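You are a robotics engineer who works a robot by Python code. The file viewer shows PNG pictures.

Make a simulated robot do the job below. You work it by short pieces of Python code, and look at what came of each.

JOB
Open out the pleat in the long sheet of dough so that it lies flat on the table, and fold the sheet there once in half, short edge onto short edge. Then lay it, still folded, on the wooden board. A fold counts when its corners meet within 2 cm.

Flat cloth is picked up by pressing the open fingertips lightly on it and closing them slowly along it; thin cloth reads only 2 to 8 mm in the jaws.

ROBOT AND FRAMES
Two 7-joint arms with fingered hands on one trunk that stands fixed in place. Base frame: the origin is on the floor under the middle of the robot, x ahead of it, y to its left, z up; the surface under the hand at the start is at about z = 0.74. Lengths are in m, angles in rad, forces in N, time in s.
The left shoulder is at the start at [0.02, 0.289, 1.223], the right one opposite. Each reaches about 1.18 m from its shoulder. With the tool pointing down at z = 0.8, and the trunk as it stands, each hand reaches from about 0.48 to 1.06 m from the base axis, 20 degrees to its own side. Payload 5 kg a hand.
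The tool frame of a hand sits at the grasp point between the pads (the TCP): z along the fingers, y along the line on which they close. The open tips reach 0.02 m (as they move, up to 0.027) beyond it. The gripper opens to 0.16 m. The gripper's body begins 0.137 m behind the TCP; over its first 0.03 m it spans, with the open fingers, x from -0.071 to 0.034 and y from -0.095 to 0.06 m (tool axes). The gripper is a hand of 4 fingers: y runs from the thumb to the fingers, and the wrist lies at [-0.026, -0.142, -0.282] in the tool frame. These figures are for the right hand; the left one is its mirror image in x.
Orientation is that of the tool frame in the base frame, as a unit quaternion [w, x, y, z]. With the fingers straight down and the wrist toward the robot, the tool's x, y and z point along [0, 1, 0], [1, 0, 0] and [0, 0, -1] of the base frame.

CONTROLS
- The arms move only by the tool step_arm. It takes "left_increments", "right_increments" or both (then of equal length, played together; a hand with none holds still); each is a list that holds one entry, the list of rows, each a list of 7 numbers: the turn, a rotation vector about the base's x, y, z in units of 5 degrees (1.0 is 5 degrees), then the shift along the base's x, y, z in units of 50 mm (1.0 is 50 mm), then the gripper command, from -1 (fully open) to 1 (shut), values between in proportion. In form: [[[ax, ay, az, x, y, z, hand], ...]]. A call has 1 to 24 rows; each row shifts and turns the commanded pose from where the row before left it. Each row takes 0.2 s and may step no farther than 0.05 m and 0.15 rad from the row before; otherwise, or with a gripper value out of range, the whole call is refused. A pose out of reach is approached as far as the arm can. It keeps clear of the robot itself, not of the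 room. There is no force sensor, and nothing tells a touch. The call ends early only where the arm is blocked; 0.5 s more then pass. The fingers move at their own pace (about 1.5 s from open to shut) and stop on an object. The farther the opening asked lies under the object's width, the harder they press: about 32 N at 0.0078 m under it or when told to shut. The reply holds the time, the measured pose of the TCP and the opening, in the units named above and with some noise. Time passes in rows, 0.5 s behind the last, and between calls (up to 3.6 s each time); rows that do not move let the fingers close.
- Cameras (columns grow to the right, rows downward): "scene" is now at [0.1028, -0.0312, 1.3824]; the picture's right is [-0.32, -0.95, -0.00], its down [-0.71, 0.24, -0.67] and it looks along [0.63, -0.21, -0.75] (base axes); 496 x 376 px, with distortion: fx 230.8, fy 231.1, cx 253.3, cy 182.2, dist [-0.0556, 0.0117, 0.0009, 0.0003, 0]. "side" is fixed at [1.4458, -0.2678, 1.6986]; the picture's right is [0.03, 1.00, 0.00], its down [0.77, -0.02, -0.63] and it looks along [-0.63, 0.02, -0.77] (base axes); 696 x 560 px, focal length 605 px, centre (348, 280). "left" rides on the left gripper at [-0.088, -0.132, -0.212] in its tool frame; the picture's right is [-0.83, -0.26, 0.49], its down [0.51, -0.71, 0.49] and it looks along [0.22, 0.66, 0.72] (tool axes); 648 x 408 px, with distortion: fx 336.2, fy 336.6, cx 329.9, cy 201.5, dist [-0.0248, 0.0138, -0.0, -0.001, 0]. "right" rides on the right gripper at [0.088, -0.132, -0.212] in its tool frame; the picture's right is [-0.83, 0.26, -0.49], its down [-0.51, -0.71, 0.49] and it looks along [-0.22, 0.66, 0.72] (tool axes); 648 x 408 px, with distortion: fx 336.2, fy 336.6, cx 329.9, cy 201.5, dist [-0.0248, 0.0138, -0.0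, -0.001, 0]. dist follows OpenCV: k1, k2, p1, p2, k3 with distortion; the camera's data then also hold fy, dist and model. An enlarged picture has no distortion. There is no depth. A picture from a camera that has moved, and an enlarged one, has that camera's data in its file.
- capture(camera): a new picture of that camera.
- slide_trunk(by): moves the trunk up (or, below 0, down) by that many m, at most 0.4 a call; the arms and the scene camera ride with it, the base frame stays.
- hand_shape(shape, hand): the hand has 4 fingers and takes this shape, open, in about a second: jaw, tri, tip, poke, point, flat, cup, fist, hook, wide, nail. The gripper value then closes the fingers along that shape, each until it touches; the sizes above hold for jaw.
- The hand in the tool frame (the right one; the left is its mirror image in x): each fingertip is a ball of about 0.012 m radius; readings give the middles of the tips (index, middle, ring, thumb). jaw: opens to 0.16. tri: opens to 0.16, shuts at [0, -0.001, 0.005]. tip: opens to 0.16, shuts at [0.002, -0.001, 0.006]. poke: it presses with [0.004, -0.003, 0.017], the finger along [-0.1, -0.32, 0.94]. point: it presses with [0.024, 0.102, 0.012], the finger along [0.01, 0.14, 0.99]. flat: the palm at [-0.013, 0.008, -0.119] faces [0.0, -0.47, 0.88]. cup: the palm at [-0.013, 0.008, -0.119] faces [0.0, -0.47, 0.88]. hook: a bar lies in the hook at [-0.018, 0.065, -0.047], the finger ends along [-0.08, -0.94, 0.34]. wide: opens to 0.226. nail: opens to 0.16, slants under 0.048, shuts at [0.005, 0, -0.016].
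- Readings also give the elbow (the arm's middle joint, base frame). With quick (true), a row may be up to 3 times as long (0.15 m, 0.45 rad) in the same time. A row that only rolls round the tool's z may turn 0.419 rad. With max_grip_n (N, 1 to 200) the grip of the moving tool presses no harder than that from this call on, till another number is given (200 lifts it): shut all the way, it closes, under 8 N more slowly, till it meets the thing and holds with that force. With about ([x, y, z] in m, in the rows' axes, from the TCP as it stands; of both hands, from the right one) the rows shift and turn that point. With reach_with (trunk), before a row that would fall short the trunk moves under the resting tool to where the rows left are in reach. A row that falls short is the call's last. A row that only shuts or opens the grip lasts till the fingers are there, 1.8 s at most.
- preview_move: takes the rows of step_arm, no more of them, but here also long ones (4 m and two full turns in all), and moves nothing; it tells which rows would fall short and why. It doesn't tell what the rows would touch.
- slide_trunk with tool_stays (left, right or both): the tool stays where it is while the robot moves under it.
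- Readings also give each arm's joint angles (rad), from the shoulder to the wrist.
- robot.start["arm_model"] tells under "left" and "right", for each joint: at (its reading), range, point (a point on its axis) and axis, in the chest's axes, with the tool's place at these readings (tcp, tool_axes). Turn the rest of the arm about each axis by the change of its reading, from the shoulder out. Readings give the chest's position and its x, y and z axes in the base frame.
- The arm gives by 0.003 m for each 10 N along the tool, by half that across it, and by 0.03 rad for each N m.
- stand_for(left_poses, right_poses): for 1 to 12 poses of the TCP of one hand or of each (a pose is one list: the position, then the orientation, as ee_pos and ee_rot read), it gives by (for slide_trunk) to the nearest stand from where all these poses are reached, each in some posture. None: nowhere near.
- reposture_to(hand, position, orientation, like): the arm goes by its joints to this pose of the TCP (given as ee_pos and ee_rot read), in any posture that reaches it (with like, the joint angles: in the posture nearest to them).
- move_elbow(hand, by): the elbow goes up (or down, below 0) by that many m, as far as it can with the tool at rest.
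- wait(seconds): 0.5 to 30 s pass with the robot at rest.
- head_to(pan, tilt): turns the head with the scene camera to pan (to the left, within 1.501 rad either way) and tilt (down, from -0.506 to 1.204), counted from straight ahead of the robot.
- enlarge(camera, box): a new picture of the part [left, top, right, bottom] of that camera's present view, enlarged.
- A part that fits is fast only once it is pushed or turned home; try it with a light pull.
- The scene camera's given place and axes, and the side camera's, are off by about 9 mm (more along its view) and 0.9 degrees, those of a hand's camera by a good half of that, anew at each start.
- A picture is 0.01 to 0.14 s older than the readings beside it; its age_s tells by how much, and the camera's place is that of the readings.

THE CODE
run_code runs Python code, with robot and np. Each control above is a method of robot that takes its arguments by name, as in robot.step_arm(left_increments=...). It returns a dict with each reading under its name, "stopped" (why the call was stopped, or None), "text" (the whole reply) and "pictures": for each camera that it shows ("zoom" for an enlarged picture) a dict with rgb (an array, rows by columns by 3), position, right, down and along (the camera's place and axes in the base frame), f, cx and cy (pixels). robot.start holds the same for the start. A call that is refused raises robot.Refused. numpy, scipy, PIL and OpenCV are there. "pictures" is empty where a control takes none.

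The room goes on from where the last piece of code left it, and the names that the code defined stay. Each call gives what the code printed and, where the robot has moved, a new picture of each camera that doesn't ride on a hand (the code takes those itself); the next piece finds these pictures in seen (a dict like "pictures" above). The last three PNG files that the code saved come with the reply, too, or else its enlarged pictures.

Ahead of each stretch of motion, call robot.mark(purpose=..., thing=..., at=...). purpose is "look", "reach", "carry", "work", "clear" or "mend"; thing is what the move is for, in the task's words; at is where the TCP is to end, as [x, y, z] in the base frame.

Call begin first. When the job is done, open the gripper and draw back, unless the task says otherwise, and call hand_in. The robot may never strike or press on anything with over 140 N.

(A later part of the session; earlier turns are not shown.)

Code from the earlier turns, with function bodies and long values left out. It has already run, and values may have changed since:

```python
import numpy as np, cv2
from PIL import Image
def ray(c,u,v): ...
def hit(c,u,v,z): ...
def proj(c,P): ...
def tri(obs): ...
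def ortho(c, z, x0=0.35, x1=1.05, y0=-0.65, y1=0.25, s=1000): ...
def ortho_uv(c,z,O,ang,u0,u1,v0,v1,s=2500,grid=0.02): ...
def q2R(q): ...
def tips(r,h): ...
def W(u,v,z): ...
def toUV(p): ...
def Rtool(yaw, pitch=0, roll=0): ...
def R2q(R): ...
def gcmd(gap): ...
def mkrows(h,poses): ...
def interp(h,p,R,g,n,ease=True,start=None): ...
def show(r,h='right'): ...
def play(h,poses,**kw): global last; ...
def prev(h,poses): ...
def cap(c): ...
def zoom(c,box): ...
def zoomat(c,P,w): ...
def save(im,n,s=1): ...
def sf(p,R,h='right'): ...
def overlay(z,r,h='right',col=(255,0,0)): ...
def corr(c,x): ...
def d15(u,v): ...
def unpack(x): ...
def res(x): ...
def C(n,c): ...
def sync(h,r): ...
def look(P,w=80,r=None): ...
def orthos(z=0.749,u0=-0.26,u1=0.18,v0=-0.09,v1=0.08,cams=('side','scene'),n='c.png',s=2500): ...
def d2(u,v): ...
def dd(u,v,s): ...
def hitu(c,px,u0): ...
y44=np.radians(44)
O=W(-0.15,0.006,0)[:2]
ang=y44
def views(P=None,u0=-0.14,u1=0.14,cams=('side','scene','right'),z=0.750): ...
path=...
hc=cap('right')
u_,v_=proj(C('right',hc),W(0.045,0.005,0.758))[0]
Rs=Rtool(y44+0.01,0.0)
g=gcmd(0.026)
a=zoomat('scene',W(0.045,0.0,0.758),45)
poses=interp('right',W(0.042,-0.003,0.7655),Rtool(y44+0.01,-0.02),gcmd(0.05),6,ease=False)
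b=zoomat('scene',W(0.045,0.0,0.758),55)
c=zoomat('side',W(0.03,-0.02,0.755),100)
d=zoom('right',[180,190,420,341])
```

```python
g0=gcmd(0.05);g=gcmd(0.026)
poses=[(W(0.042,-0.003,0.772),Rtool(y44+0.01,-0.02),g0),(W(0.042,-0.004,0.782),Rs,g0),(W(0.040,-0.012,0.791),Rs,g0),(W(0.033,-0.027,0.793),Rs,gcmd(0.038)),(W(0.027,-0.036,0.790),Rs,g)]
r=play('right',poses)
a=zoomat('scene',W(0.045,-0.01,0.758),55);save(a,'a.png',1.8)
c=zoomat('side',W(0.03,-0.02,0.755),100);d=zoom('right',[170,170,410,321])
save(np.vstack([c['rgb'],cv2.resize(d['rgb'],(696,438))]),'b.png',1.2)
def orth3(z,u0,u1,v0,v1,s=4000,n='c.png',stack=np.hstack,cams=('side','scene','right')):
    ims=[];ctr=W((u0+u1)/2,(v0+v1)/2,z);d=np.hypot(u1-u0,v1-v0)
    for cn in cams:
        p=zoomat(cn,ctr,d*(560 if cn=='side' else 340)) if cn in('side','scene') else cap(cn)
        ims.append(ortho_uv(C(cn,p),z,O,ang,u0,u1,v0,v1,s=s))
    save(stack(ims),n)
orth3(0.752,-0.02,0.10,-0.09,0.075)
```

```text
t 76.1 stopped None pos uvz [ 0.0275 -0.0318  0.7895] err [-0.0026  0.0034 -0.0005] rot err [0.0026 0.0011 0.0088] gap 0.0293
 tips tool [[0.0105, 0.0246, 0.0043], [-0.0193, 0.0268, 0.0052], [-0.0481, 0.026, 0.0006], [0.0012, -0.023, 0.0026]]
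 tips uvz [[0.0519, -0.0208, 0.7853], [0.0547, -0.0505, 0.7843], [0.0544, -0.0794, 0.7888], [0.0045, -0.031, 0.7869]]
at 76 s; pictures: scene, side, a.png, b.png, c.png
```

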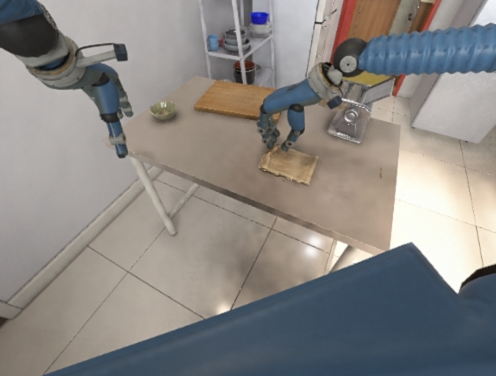

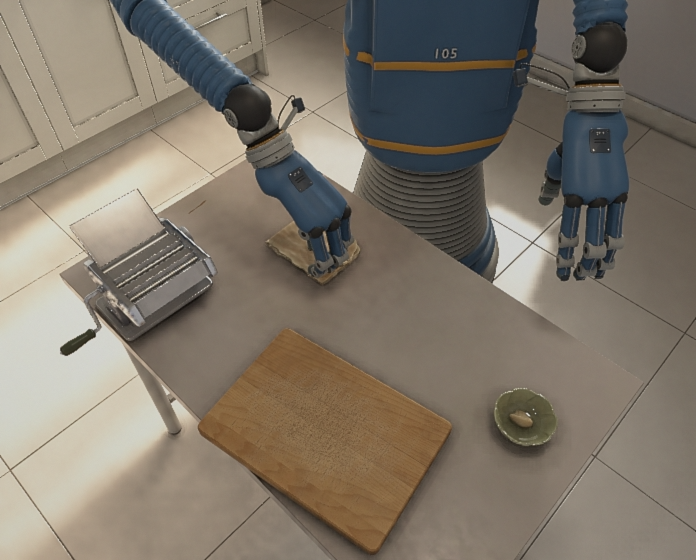

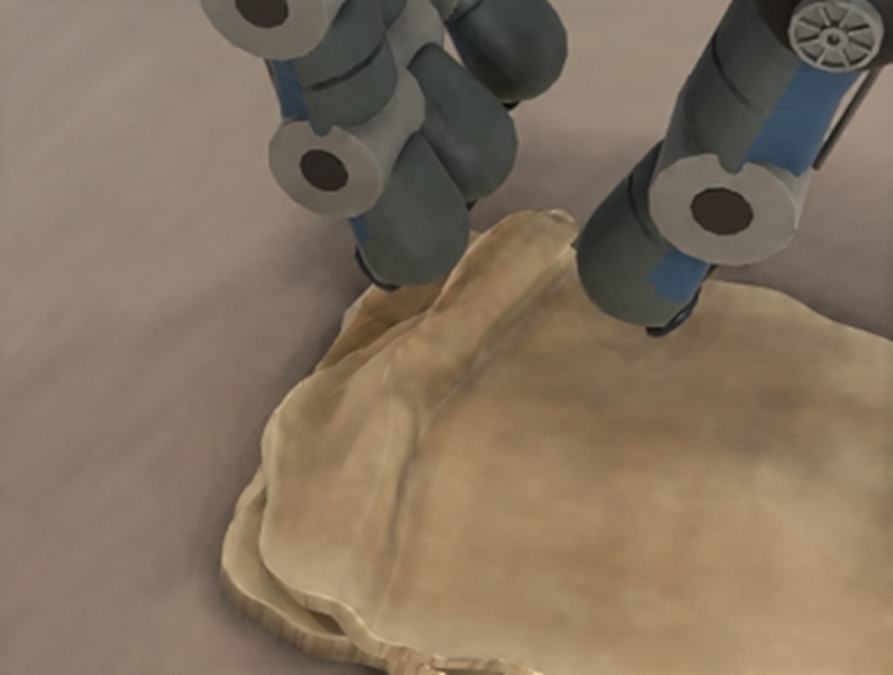

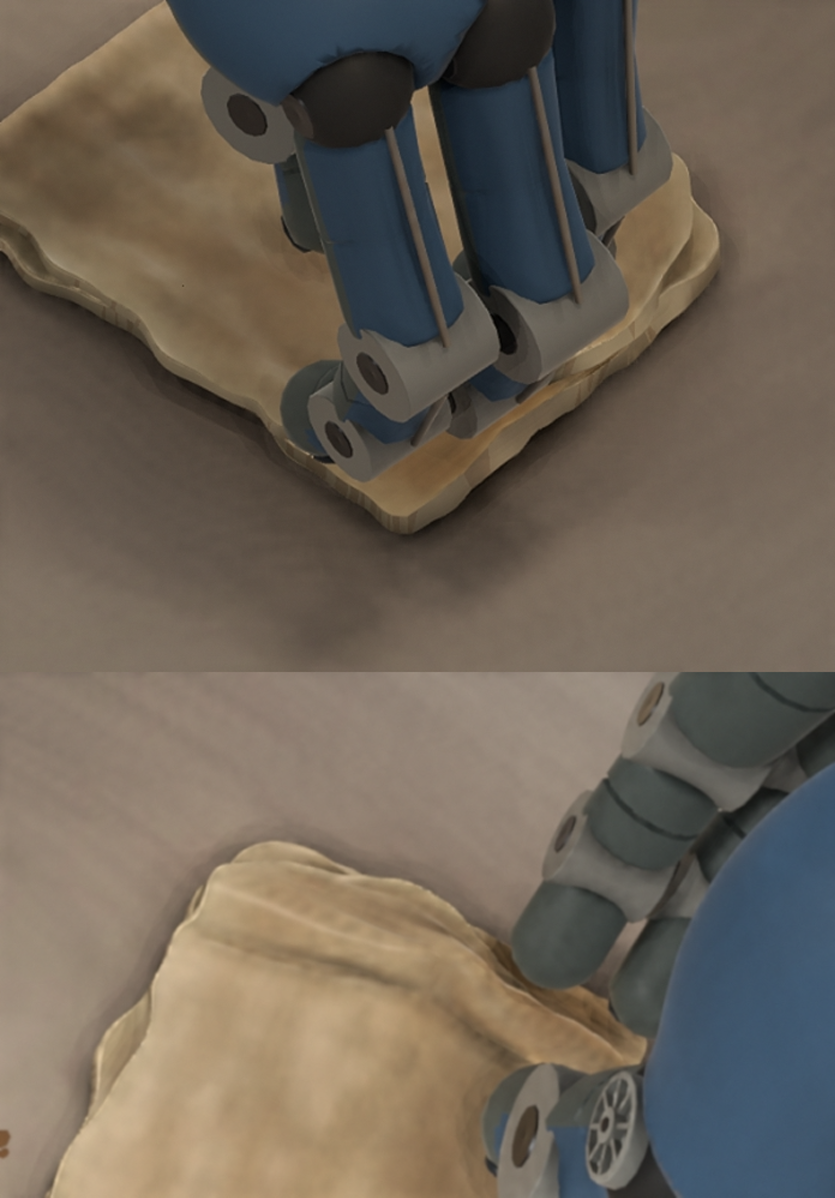

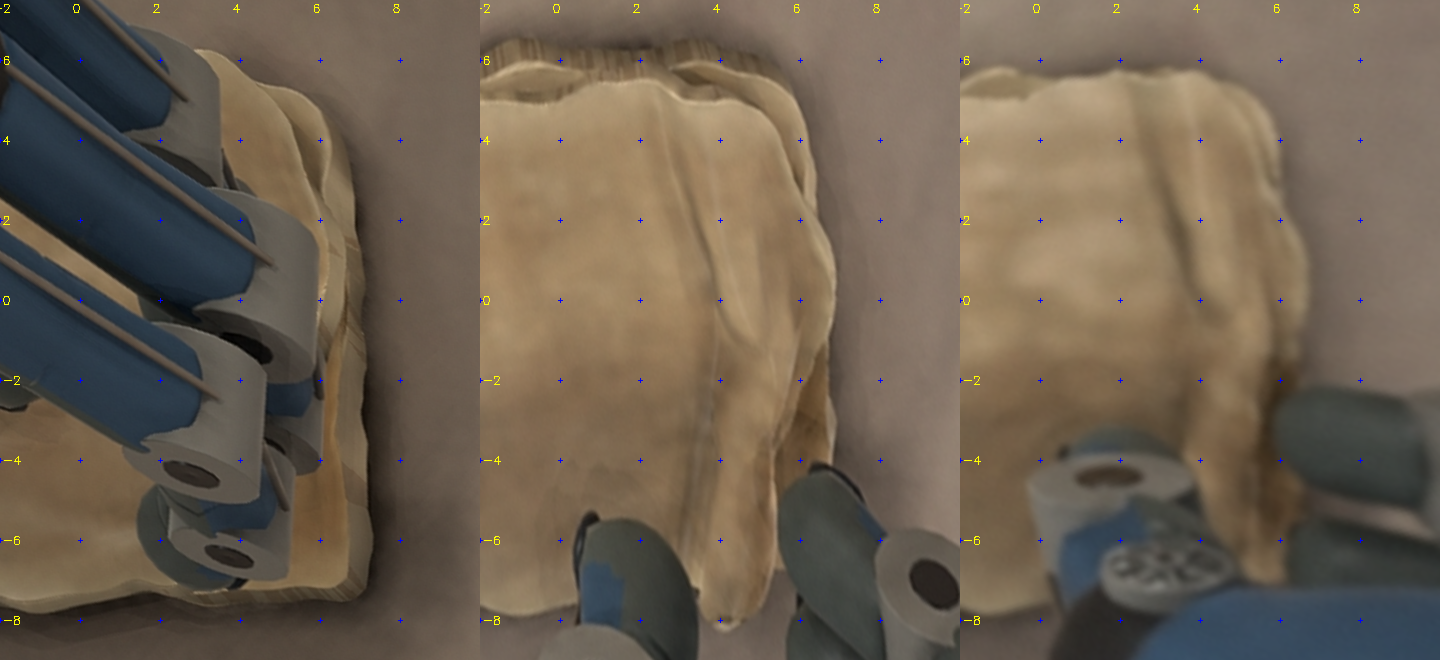

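```python
R2=Rtool(y44-0.10,-0.01)
robot.mark(purpose='work',thing='upper short edge of the sheet of dough, smoothed flat',at=list(W(0.039,-0.038,0.7655)))
poses=[(W(0.025,-0.036,0.783),Rtool(y44-0.05,0),g),(W(0.023,-0.036,0.775),R2,g),(W(0.022,-0.036,0.769),R2,g),(W(0.022,-0.036,0.766),R2,g)]
r=play('right',poses)
poses=interp('right',W(0.038,-0.037,0.7655),Rtool(y44-0.10,-0.02),gcmd(0.046),7,ease=False)
r=play('right',poses)
a=zoomat('scene',W(0.045,-0.01,0.758),55);save(a,'a.png',1.8)
c=zoomat('side',W(0.03,-0.02,0.755),100);d=zoom('right',[170,170,410,321])
save(np.vstack([c['rgb'],cv2.resize(d['rgb'],(696,438))]),'b.png',1.2)
orth3(0.752,-0.02,0.10,-0.09,0.075)
```

```text
t 77.3 stopped None pos uvz [ 0.0228 -0.033   0.768 ] err [-0.0015  0.0027  0.002 ] rot err [ 0.0008 -0.0008  0.0033] gap 0.0249
 tips tool [[0.0106, 0.0235, 0.0057], [-0.0191, 0.025, 0.0061], [-0.0481, 0.026, 0.0006], [0.0005, -0.027, 0.0054]]
 tips uvz [[0.0472, -0.0248, 0.7621], [0.0458, -0.0545, 0.7617], [0.044, -0.0834, 0.7672], [-0.0041, -0.0299, 0.7628]]
t 79.3 stopped None pos uvz [ 0.0396 -0.0327  0.7659] err [-0.0018  0.0042  0.0004] rot err [-0.0038 -0.0033  0.0069] gap 0.0449
 tips tool [[0.0113, 0.0334, 0.0061], [-0.0192, 0.0313, 0.0049], [-0.0491, 0.0314, -0.0003], [0.001, -0.0311, 0.0033]]
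 tips uvz [[0.0738, -0.0246, 0.7591], [0.0689, -0.0548, 0.7605], [0.0663, -0.0846, 0.7658], [0.0087, -0.0289, 0.7632]]
at 80 s; pictures: scene, side, a.png, b.png, c.png
```

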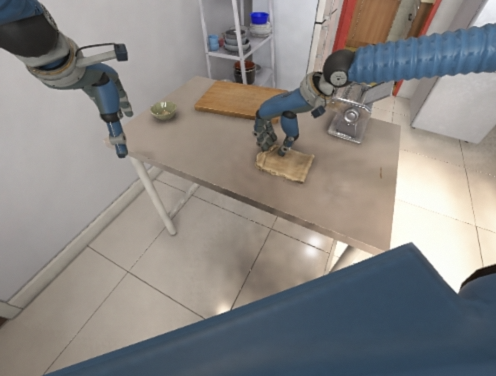

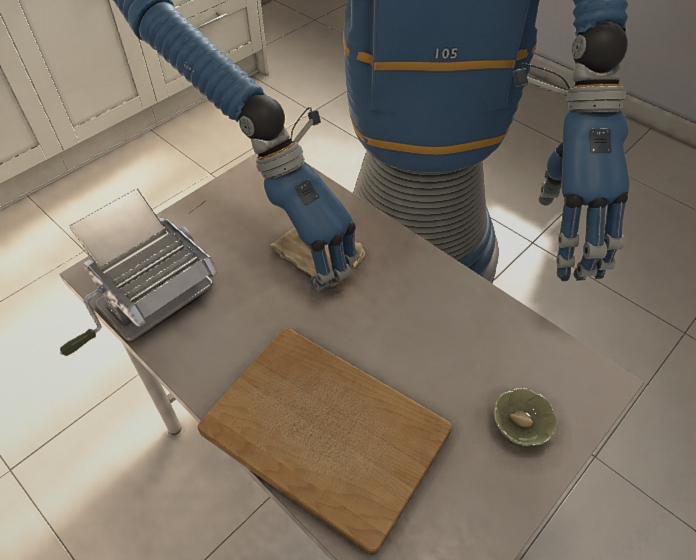

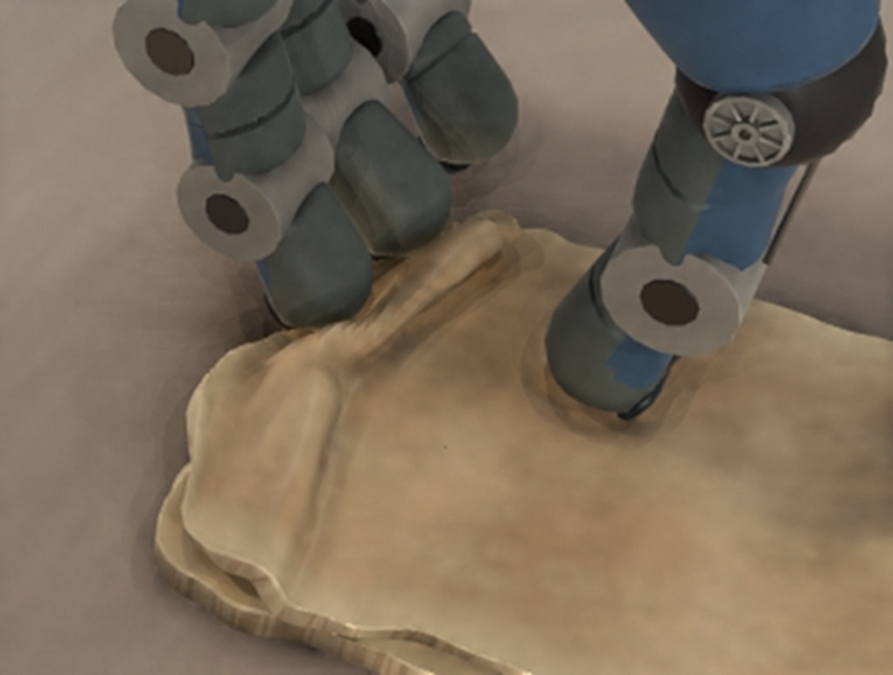

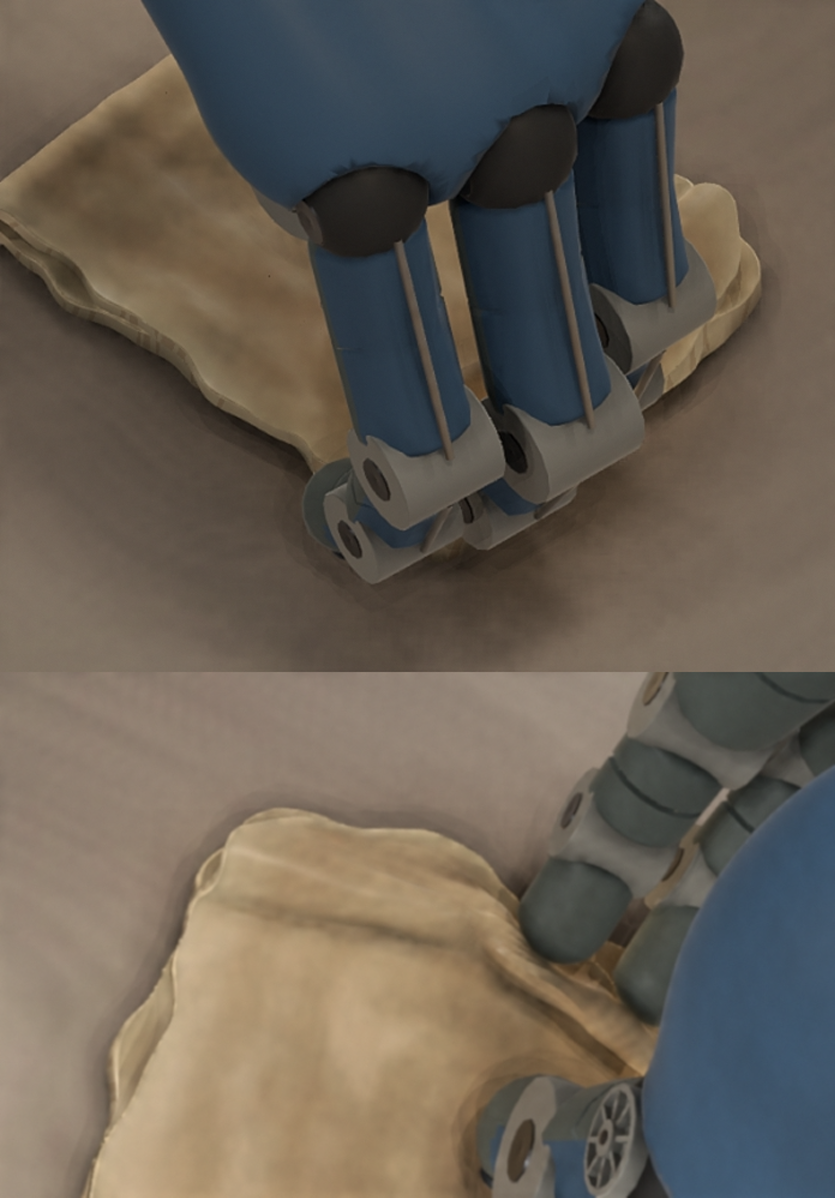

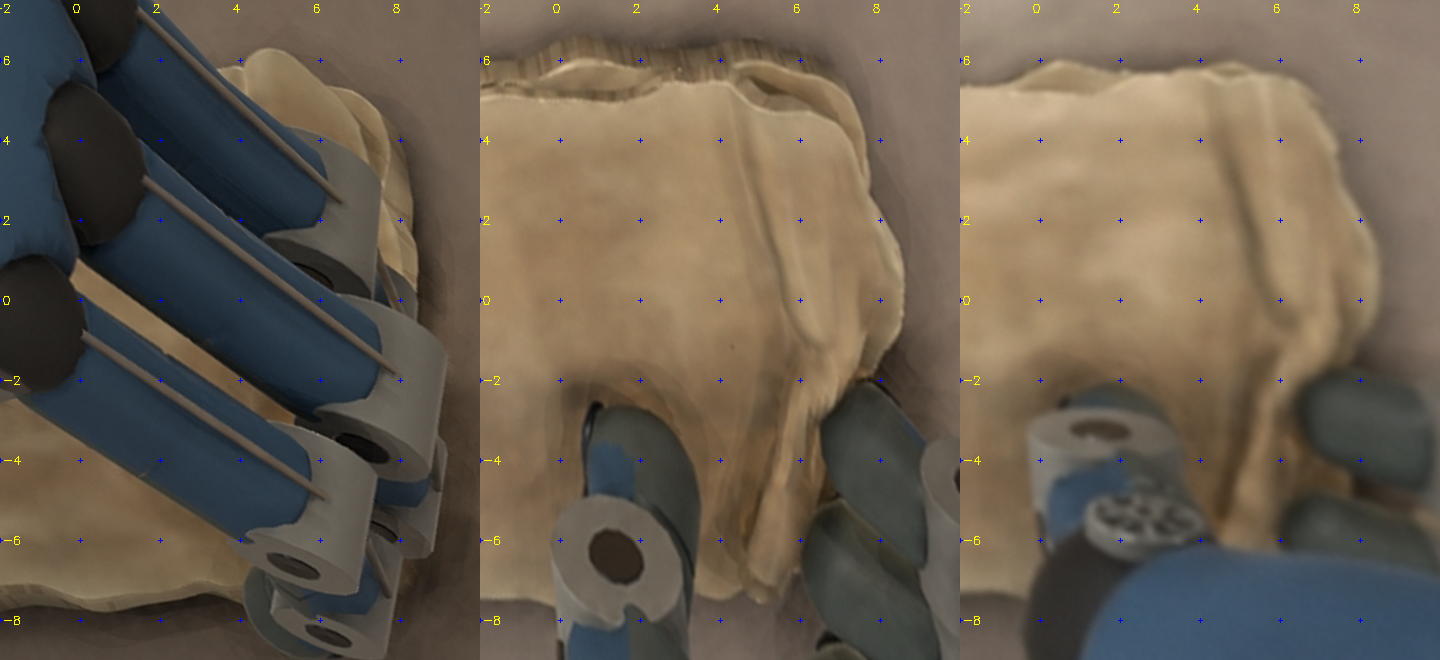

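```python
R2=Rtool(y44-0.10,-0.02)
poses=interp('right',W(0.038,-0.037,0.765),R2,gcmd(0.066),5,ease=False)
r=play('right',poses)
g0=gcmd(0.066)
robot.mark(purpose='clear',thing='folded sheet of dough',at=list(W(0.0,-0.03,0.82)))
poses=[(W(0.038,-0.037,0.772),R2,g0),(W(0.038,-0.037,0.783),R2,g0),(W(0.033,-0.036,0.797),R2,g0),(W(0.018,-0.032,0.81),R2,g0),(W(0.0,-0.028,0.815),Rtool(y44-0.05,0),g0)]
r=play('right',poses)
a=zoomat('scene',W(0.045,-0.01,0.758),55);save(a,'a.png',1.8)
c=zoomat('side',W(0.04,-0.02,0.755),90);d=zoom('right',[200,150,440,301])
save(np.vstack([c['rgb'],cv2.resize(d['rgb'],(696,438))]),'b.png',1.2)
orth3(0.750,-0.02,0.10,-0.09,0.075)
```

```text
t 82.9 stopped None pos uvz [ 0.0383 -0.0343  0.7657] err [-0.0017  0.0022  0.0007] rot err [-0.0084  0.0055  0.0051] gap 0.0674
 tips tool [[0.0099, 0.0452, 0.007], [-0.0199, 0.0442, 0.0064], [-0.0494, 0.0466, 0.0011], [-0.0004, -0.05, 0.0054]]
 tips uvz [[0.084, -0.0287, 0.7573], [0.0802, -0.0583, 0.7581], [0.08, -0.0878, 0.7634], [-0.0116, -0.0299, 0.7618]]
t 84.7 stopped None pos uvz [-0.0007 -0.0255  0.8128] err [-0.0022  0.0013 -0.0022] rot err [-0.0018  0.0008  0.0016] gap 0.066
 tips tool [[0.0099, 0.0452, 0.007], [-0.0199, 0.0442, 0.0064], [-0.0494, 0.0466, 0.0011], [0.0002, -0.0473, 0.0052]]
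 tips uvz [[0.045, -0.0178, 0.8057], [0.0425, -0.0475, 0.8063], [0.0435, -0.0771, 0.8117], [-0.0479, -0.023, 0.8077]]
at 85 s; pictures: scene, side, a.png, b.png, c.png
```

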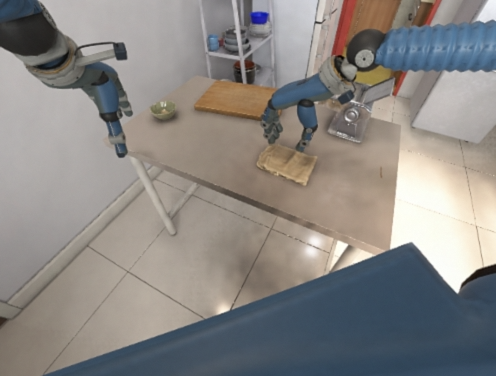

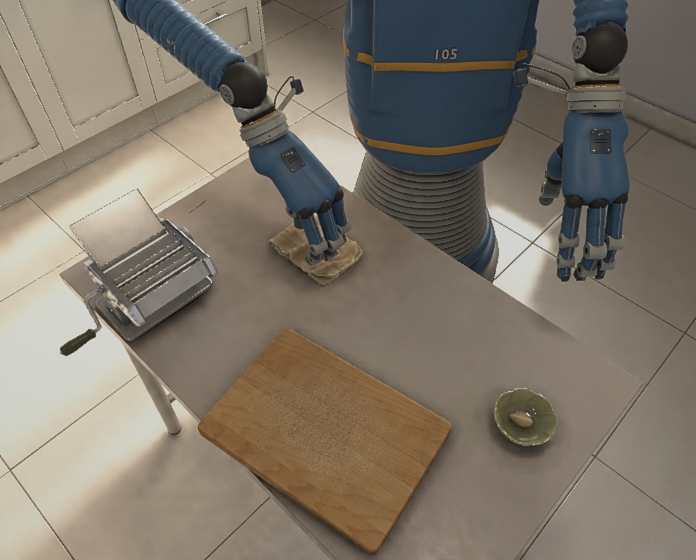

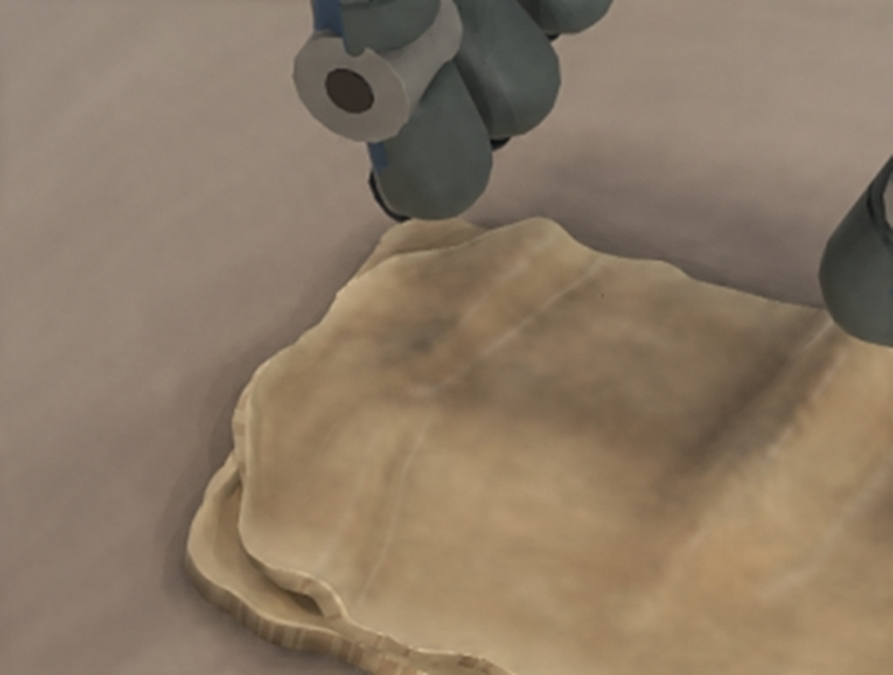

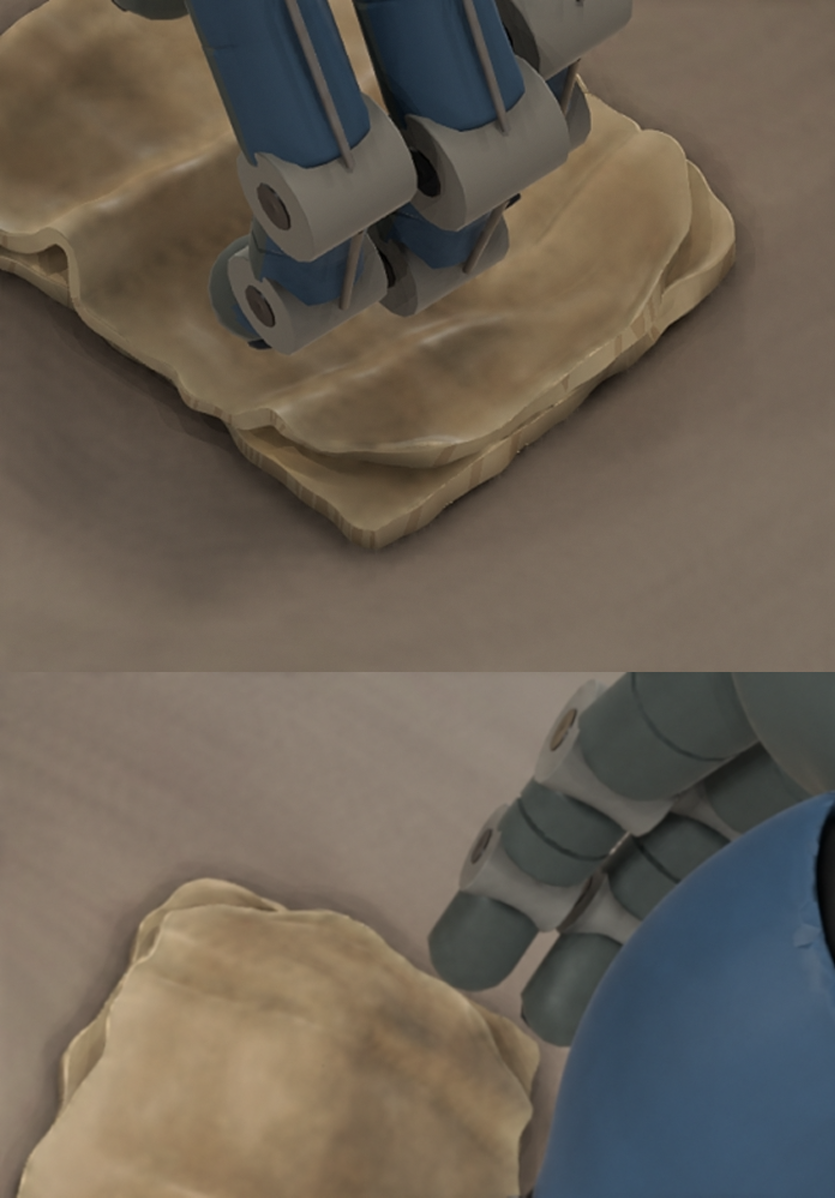

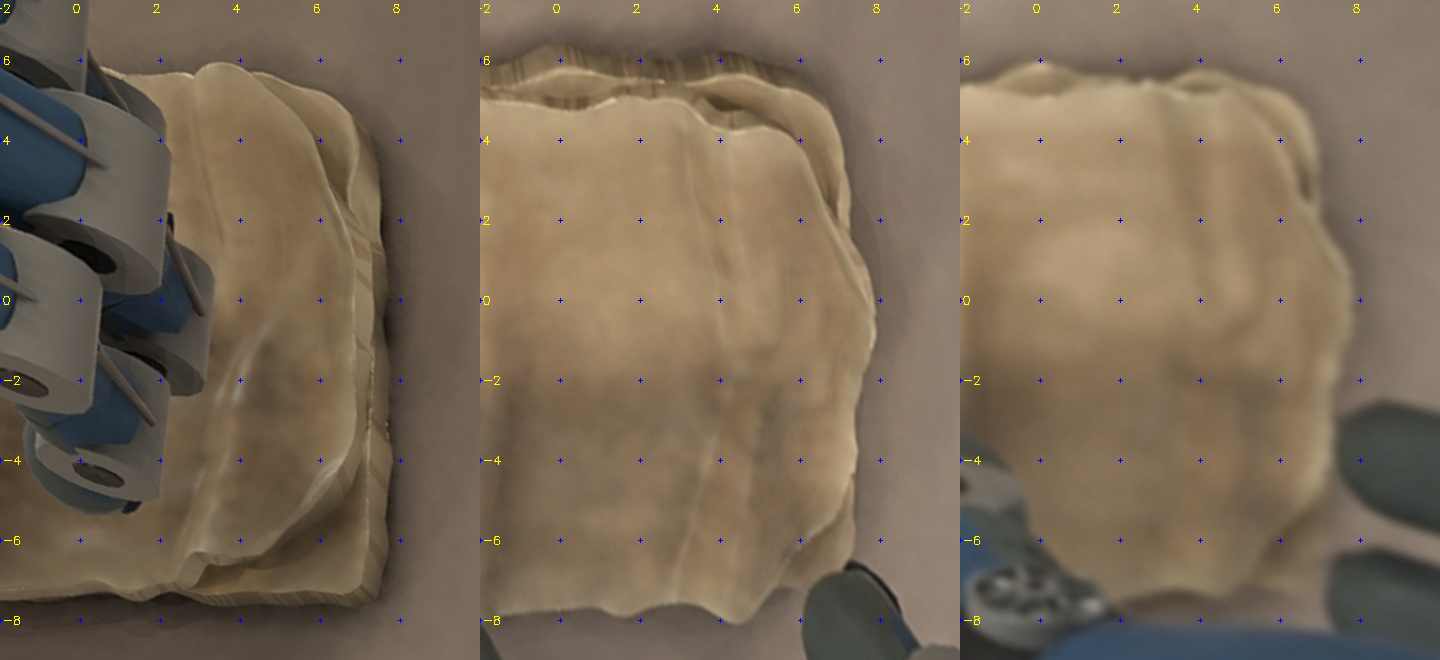

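```python
a=zoomat('scene',W(-0.015,-0.01,0.758),85);save(a,'a.png',2)
b=zoomat('side',W(-0.015,-0.02,0.755),125);save(b,'b.png',1.4)
orth3(0.750,-0.13,0.10,-0.09,0.075,s=3200,stack=np.vstack)
```

```text
at 85 s; pictures: a.png, b.png, c.png
```

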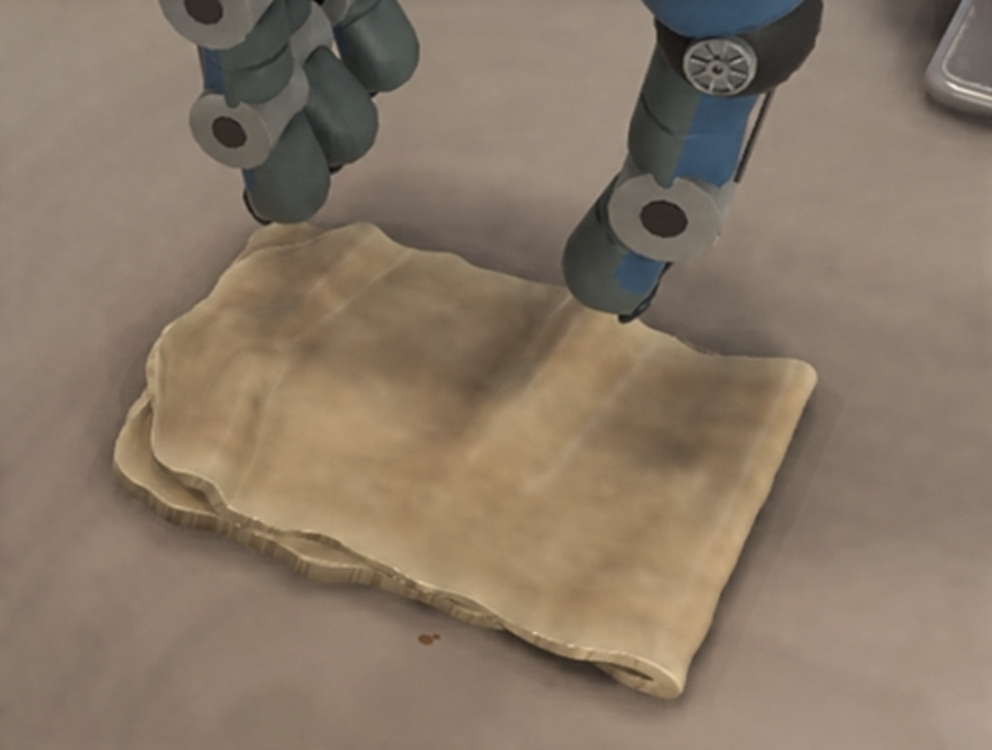

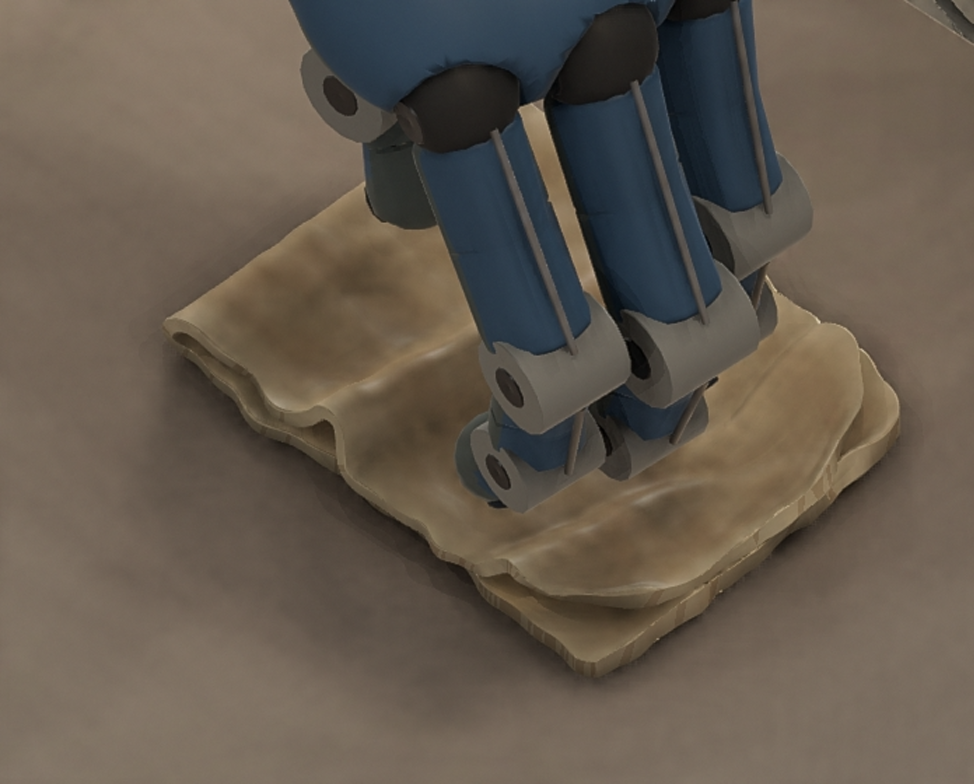

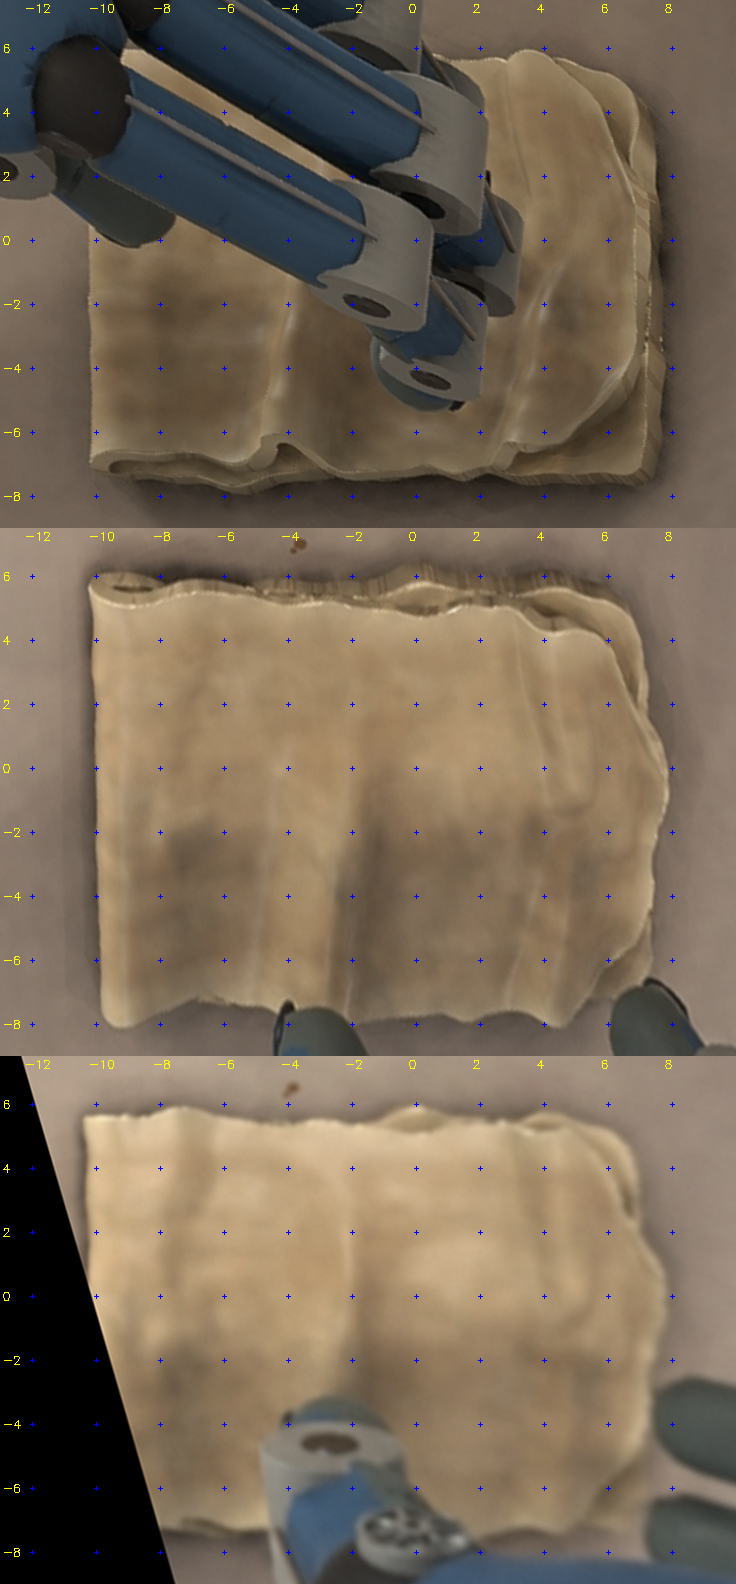

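```python
R3=Rtool(y44,0.012);g=gcmd(0.094)
robot.mark(purpose='mend',thing='wave in the upper layer of the sheet of dough',at=list(W(-0.006,-0.038,0.7655)))
poses=[(W(-0.007,-0.033,0.803),Rtool(y44-0.02,0.005),gcmd(0.085)),(W(-0.013,-0.037,0.787),R3,g),(W(-0.015,-0.038,0.775),R3,g),(W(-0.015,-0.038,0.768),R3,g),(W(-0.015,-0.038,0.7655),R3,g)]
r=play('right',poses)
poses=interp('right',W(-0.008,-0.038,0.7655),R3,gcmd(0.106),4,ease=False)
r=play('right',poses)
a=zoomat('scene',W(-0.015,-0.01,0.758),85);save(a,'a.png',2)
b=zoomat('side',W(-0.015,-0.02,0.755),125);save(b,'b.png',1.4)
orth3(0.750,-0.13,0.10,-0.09,0.075,s=3200,stack=np.vstack,cams=('side','scene'))
```

```text
t 86.2 stopped None pos uvz [-0.0133 -0.0367  0.7665] err [0.0004 0.0021 0.001 ] rot err [-0.0012 -0.0053  0.0035] gap 0.0935
 tips tool [[0.0104, 0.0593, 0.0067], [-0.0197, 0.0579, 0.0061], [-0.0481, 0.0602, 0.0009], [-0.0005, -0.0604, 0.0051]]
 tips uvz [[0.0461, -0.0261, 0.7606], [0.0448, -0.0562, 0.7614], [0.0471, -0.0846, 0.7667], [-0.0736, -0.0375, 0.7605]]
t 87.5 stopped None pos uvz [-0.0075 -0.0348  0.766 ] err [-0.0019  0.0027  0.0005] rot err [-0.0038 -0.0063  0.0035] gap 0.1093
 tips tool [[0.0108, 0.0677, 0.0069], [-0.0191, 0.066, 0.0061], [-0.0486, 0.0644, 0.0013], [0.0006, -0.0677, 0.0048]]
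 tips uvz [[0.0603, -0.0238, 0.76], [0.0587, -0.0537, 0.761], [0.0571, -0.0831, 0.7659], [-0.0751, -0.0344, 0.7603]]
at 88 s; pictures: scene, side, a.png, b.png, c.png
```

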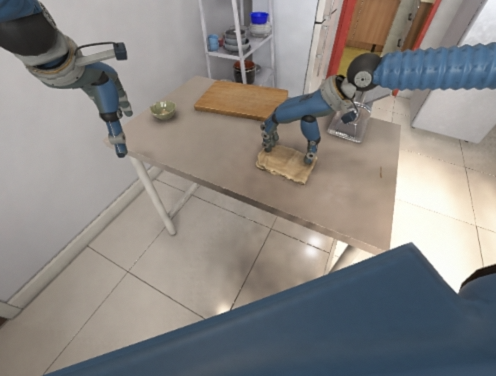

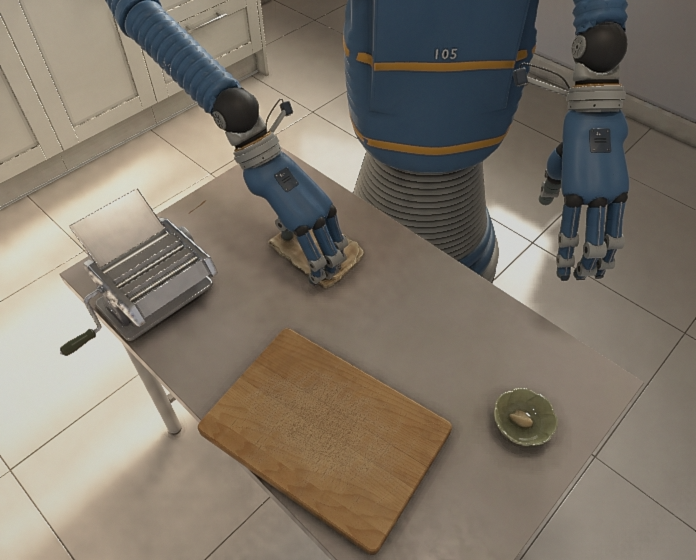

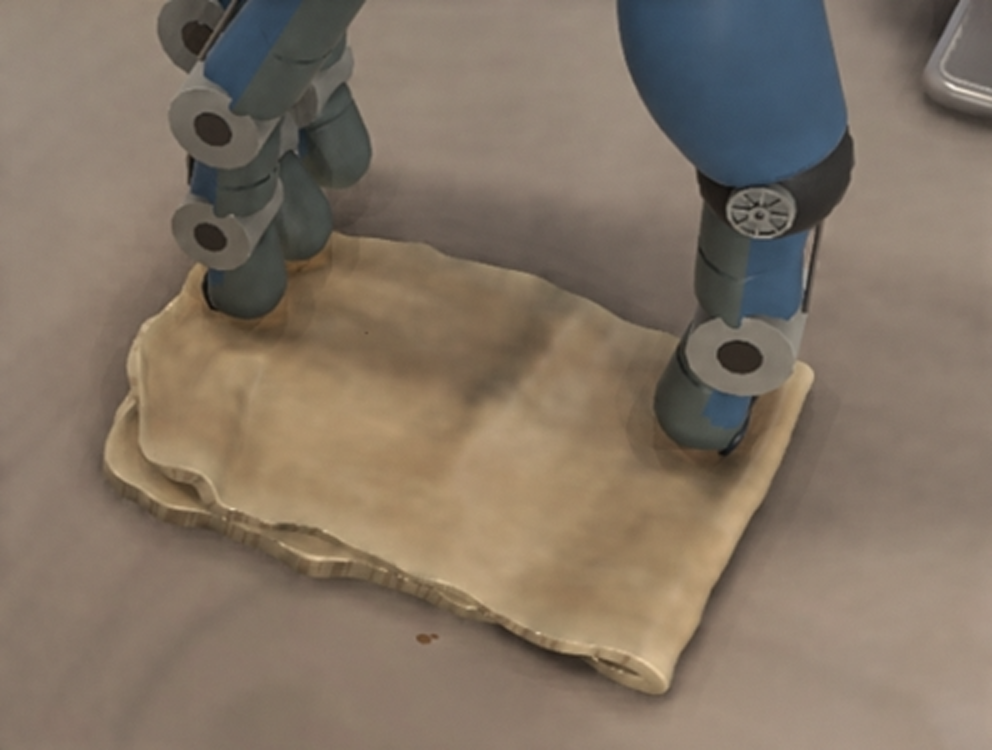

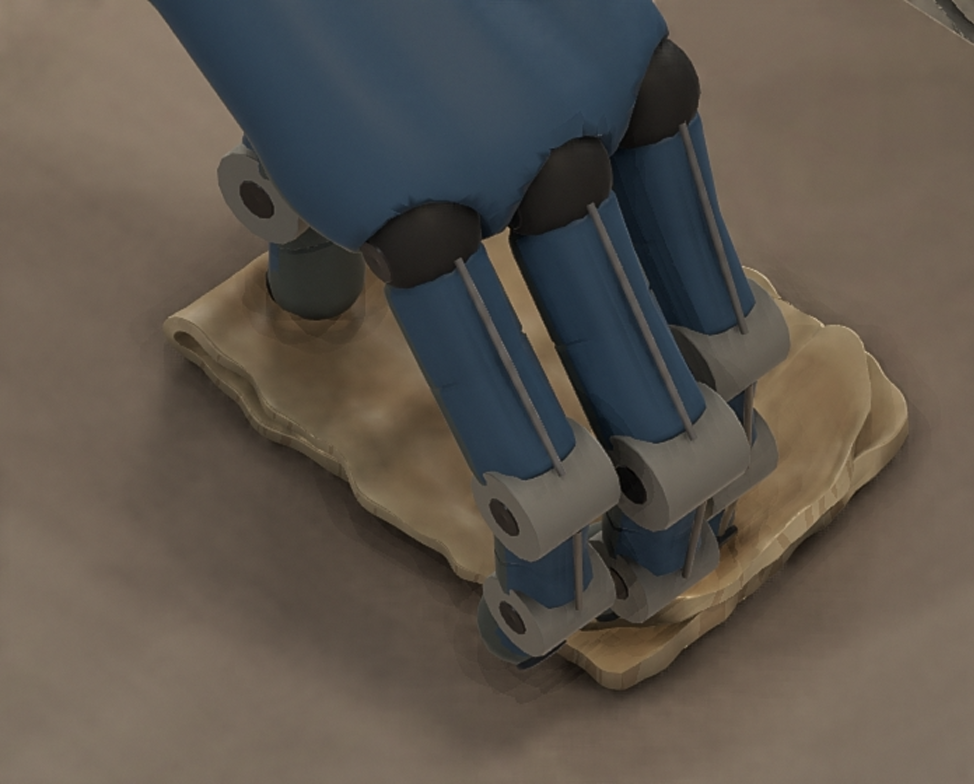

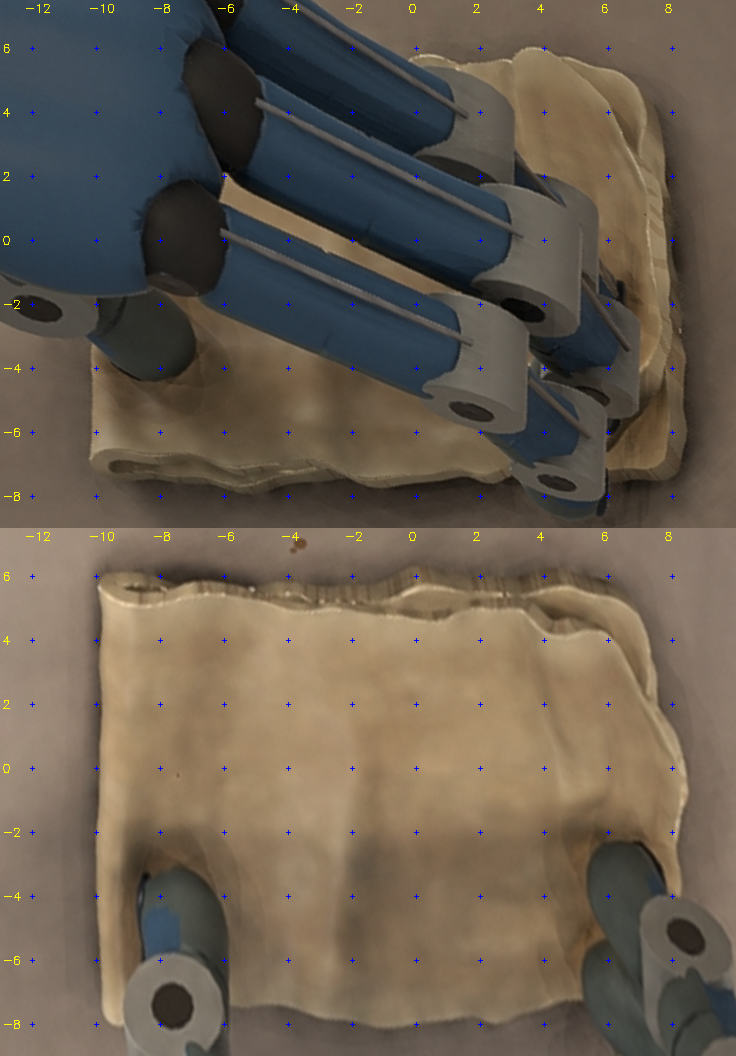

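```python
g0=gcmd(0.106)
robot.mark(purpose='clear',thing='folded sheet of dough',at=list(W(-0.075,-0.008,0.81)))
poses=[(W(-0.008,-0.038,0.769),R3,g0),(W(-0.008,-0.038,0.777),R3,g0),(W(-0.010,-0.037,0.79),R3,g0),(W(-0.022,-0.032,0.803),R3,g0),(W(-0.045,-0.022,0.81),R3,gcmd(0.085)),(W(-0.066,-0.012,0.812),R3,gcmd(0.06)),(W(-0.076,-0.008,0.81),R3,gcmd(0.045))]
r=play('right',poses)
a=zoomat('scene',W(0.045,-0.01,0.755),55);save(a,'a.png',1.9)
b=zoomat('side',W(0.04,-0.01,0.752),90);save(b,'b.png',1.4)
orth3(0.750,-0.13,0.10,-0.09,0.075,s=3600,stack=np.vstack,cams=('side','scene'))
```

```text
t 89.6 stopped None pos uvz [-0.0765 -0.0046  0.8082] err [-0.0027  0.002  -0.0018] rot err [-0.0031 -0.0045  0.0035] gap 0.0484
 tips tool [[0.0096, 0.0356, 0.0072], [-0.0192, 0.0362, 0.0068], [-0.0489, 0.0359, 0.0006], [0.0002, -0.0376, 0.0048]]
 tips uvz [[-0.0409, 0.005, 0.8014], [-0.0402, -0.0238, 0.802], [-0.0405, -0.0534, 0.8083], [-0.1141, -0.0046, 0.8029]]
at 90 s; pictures: scene, side, a.png, b.png, c.png
```

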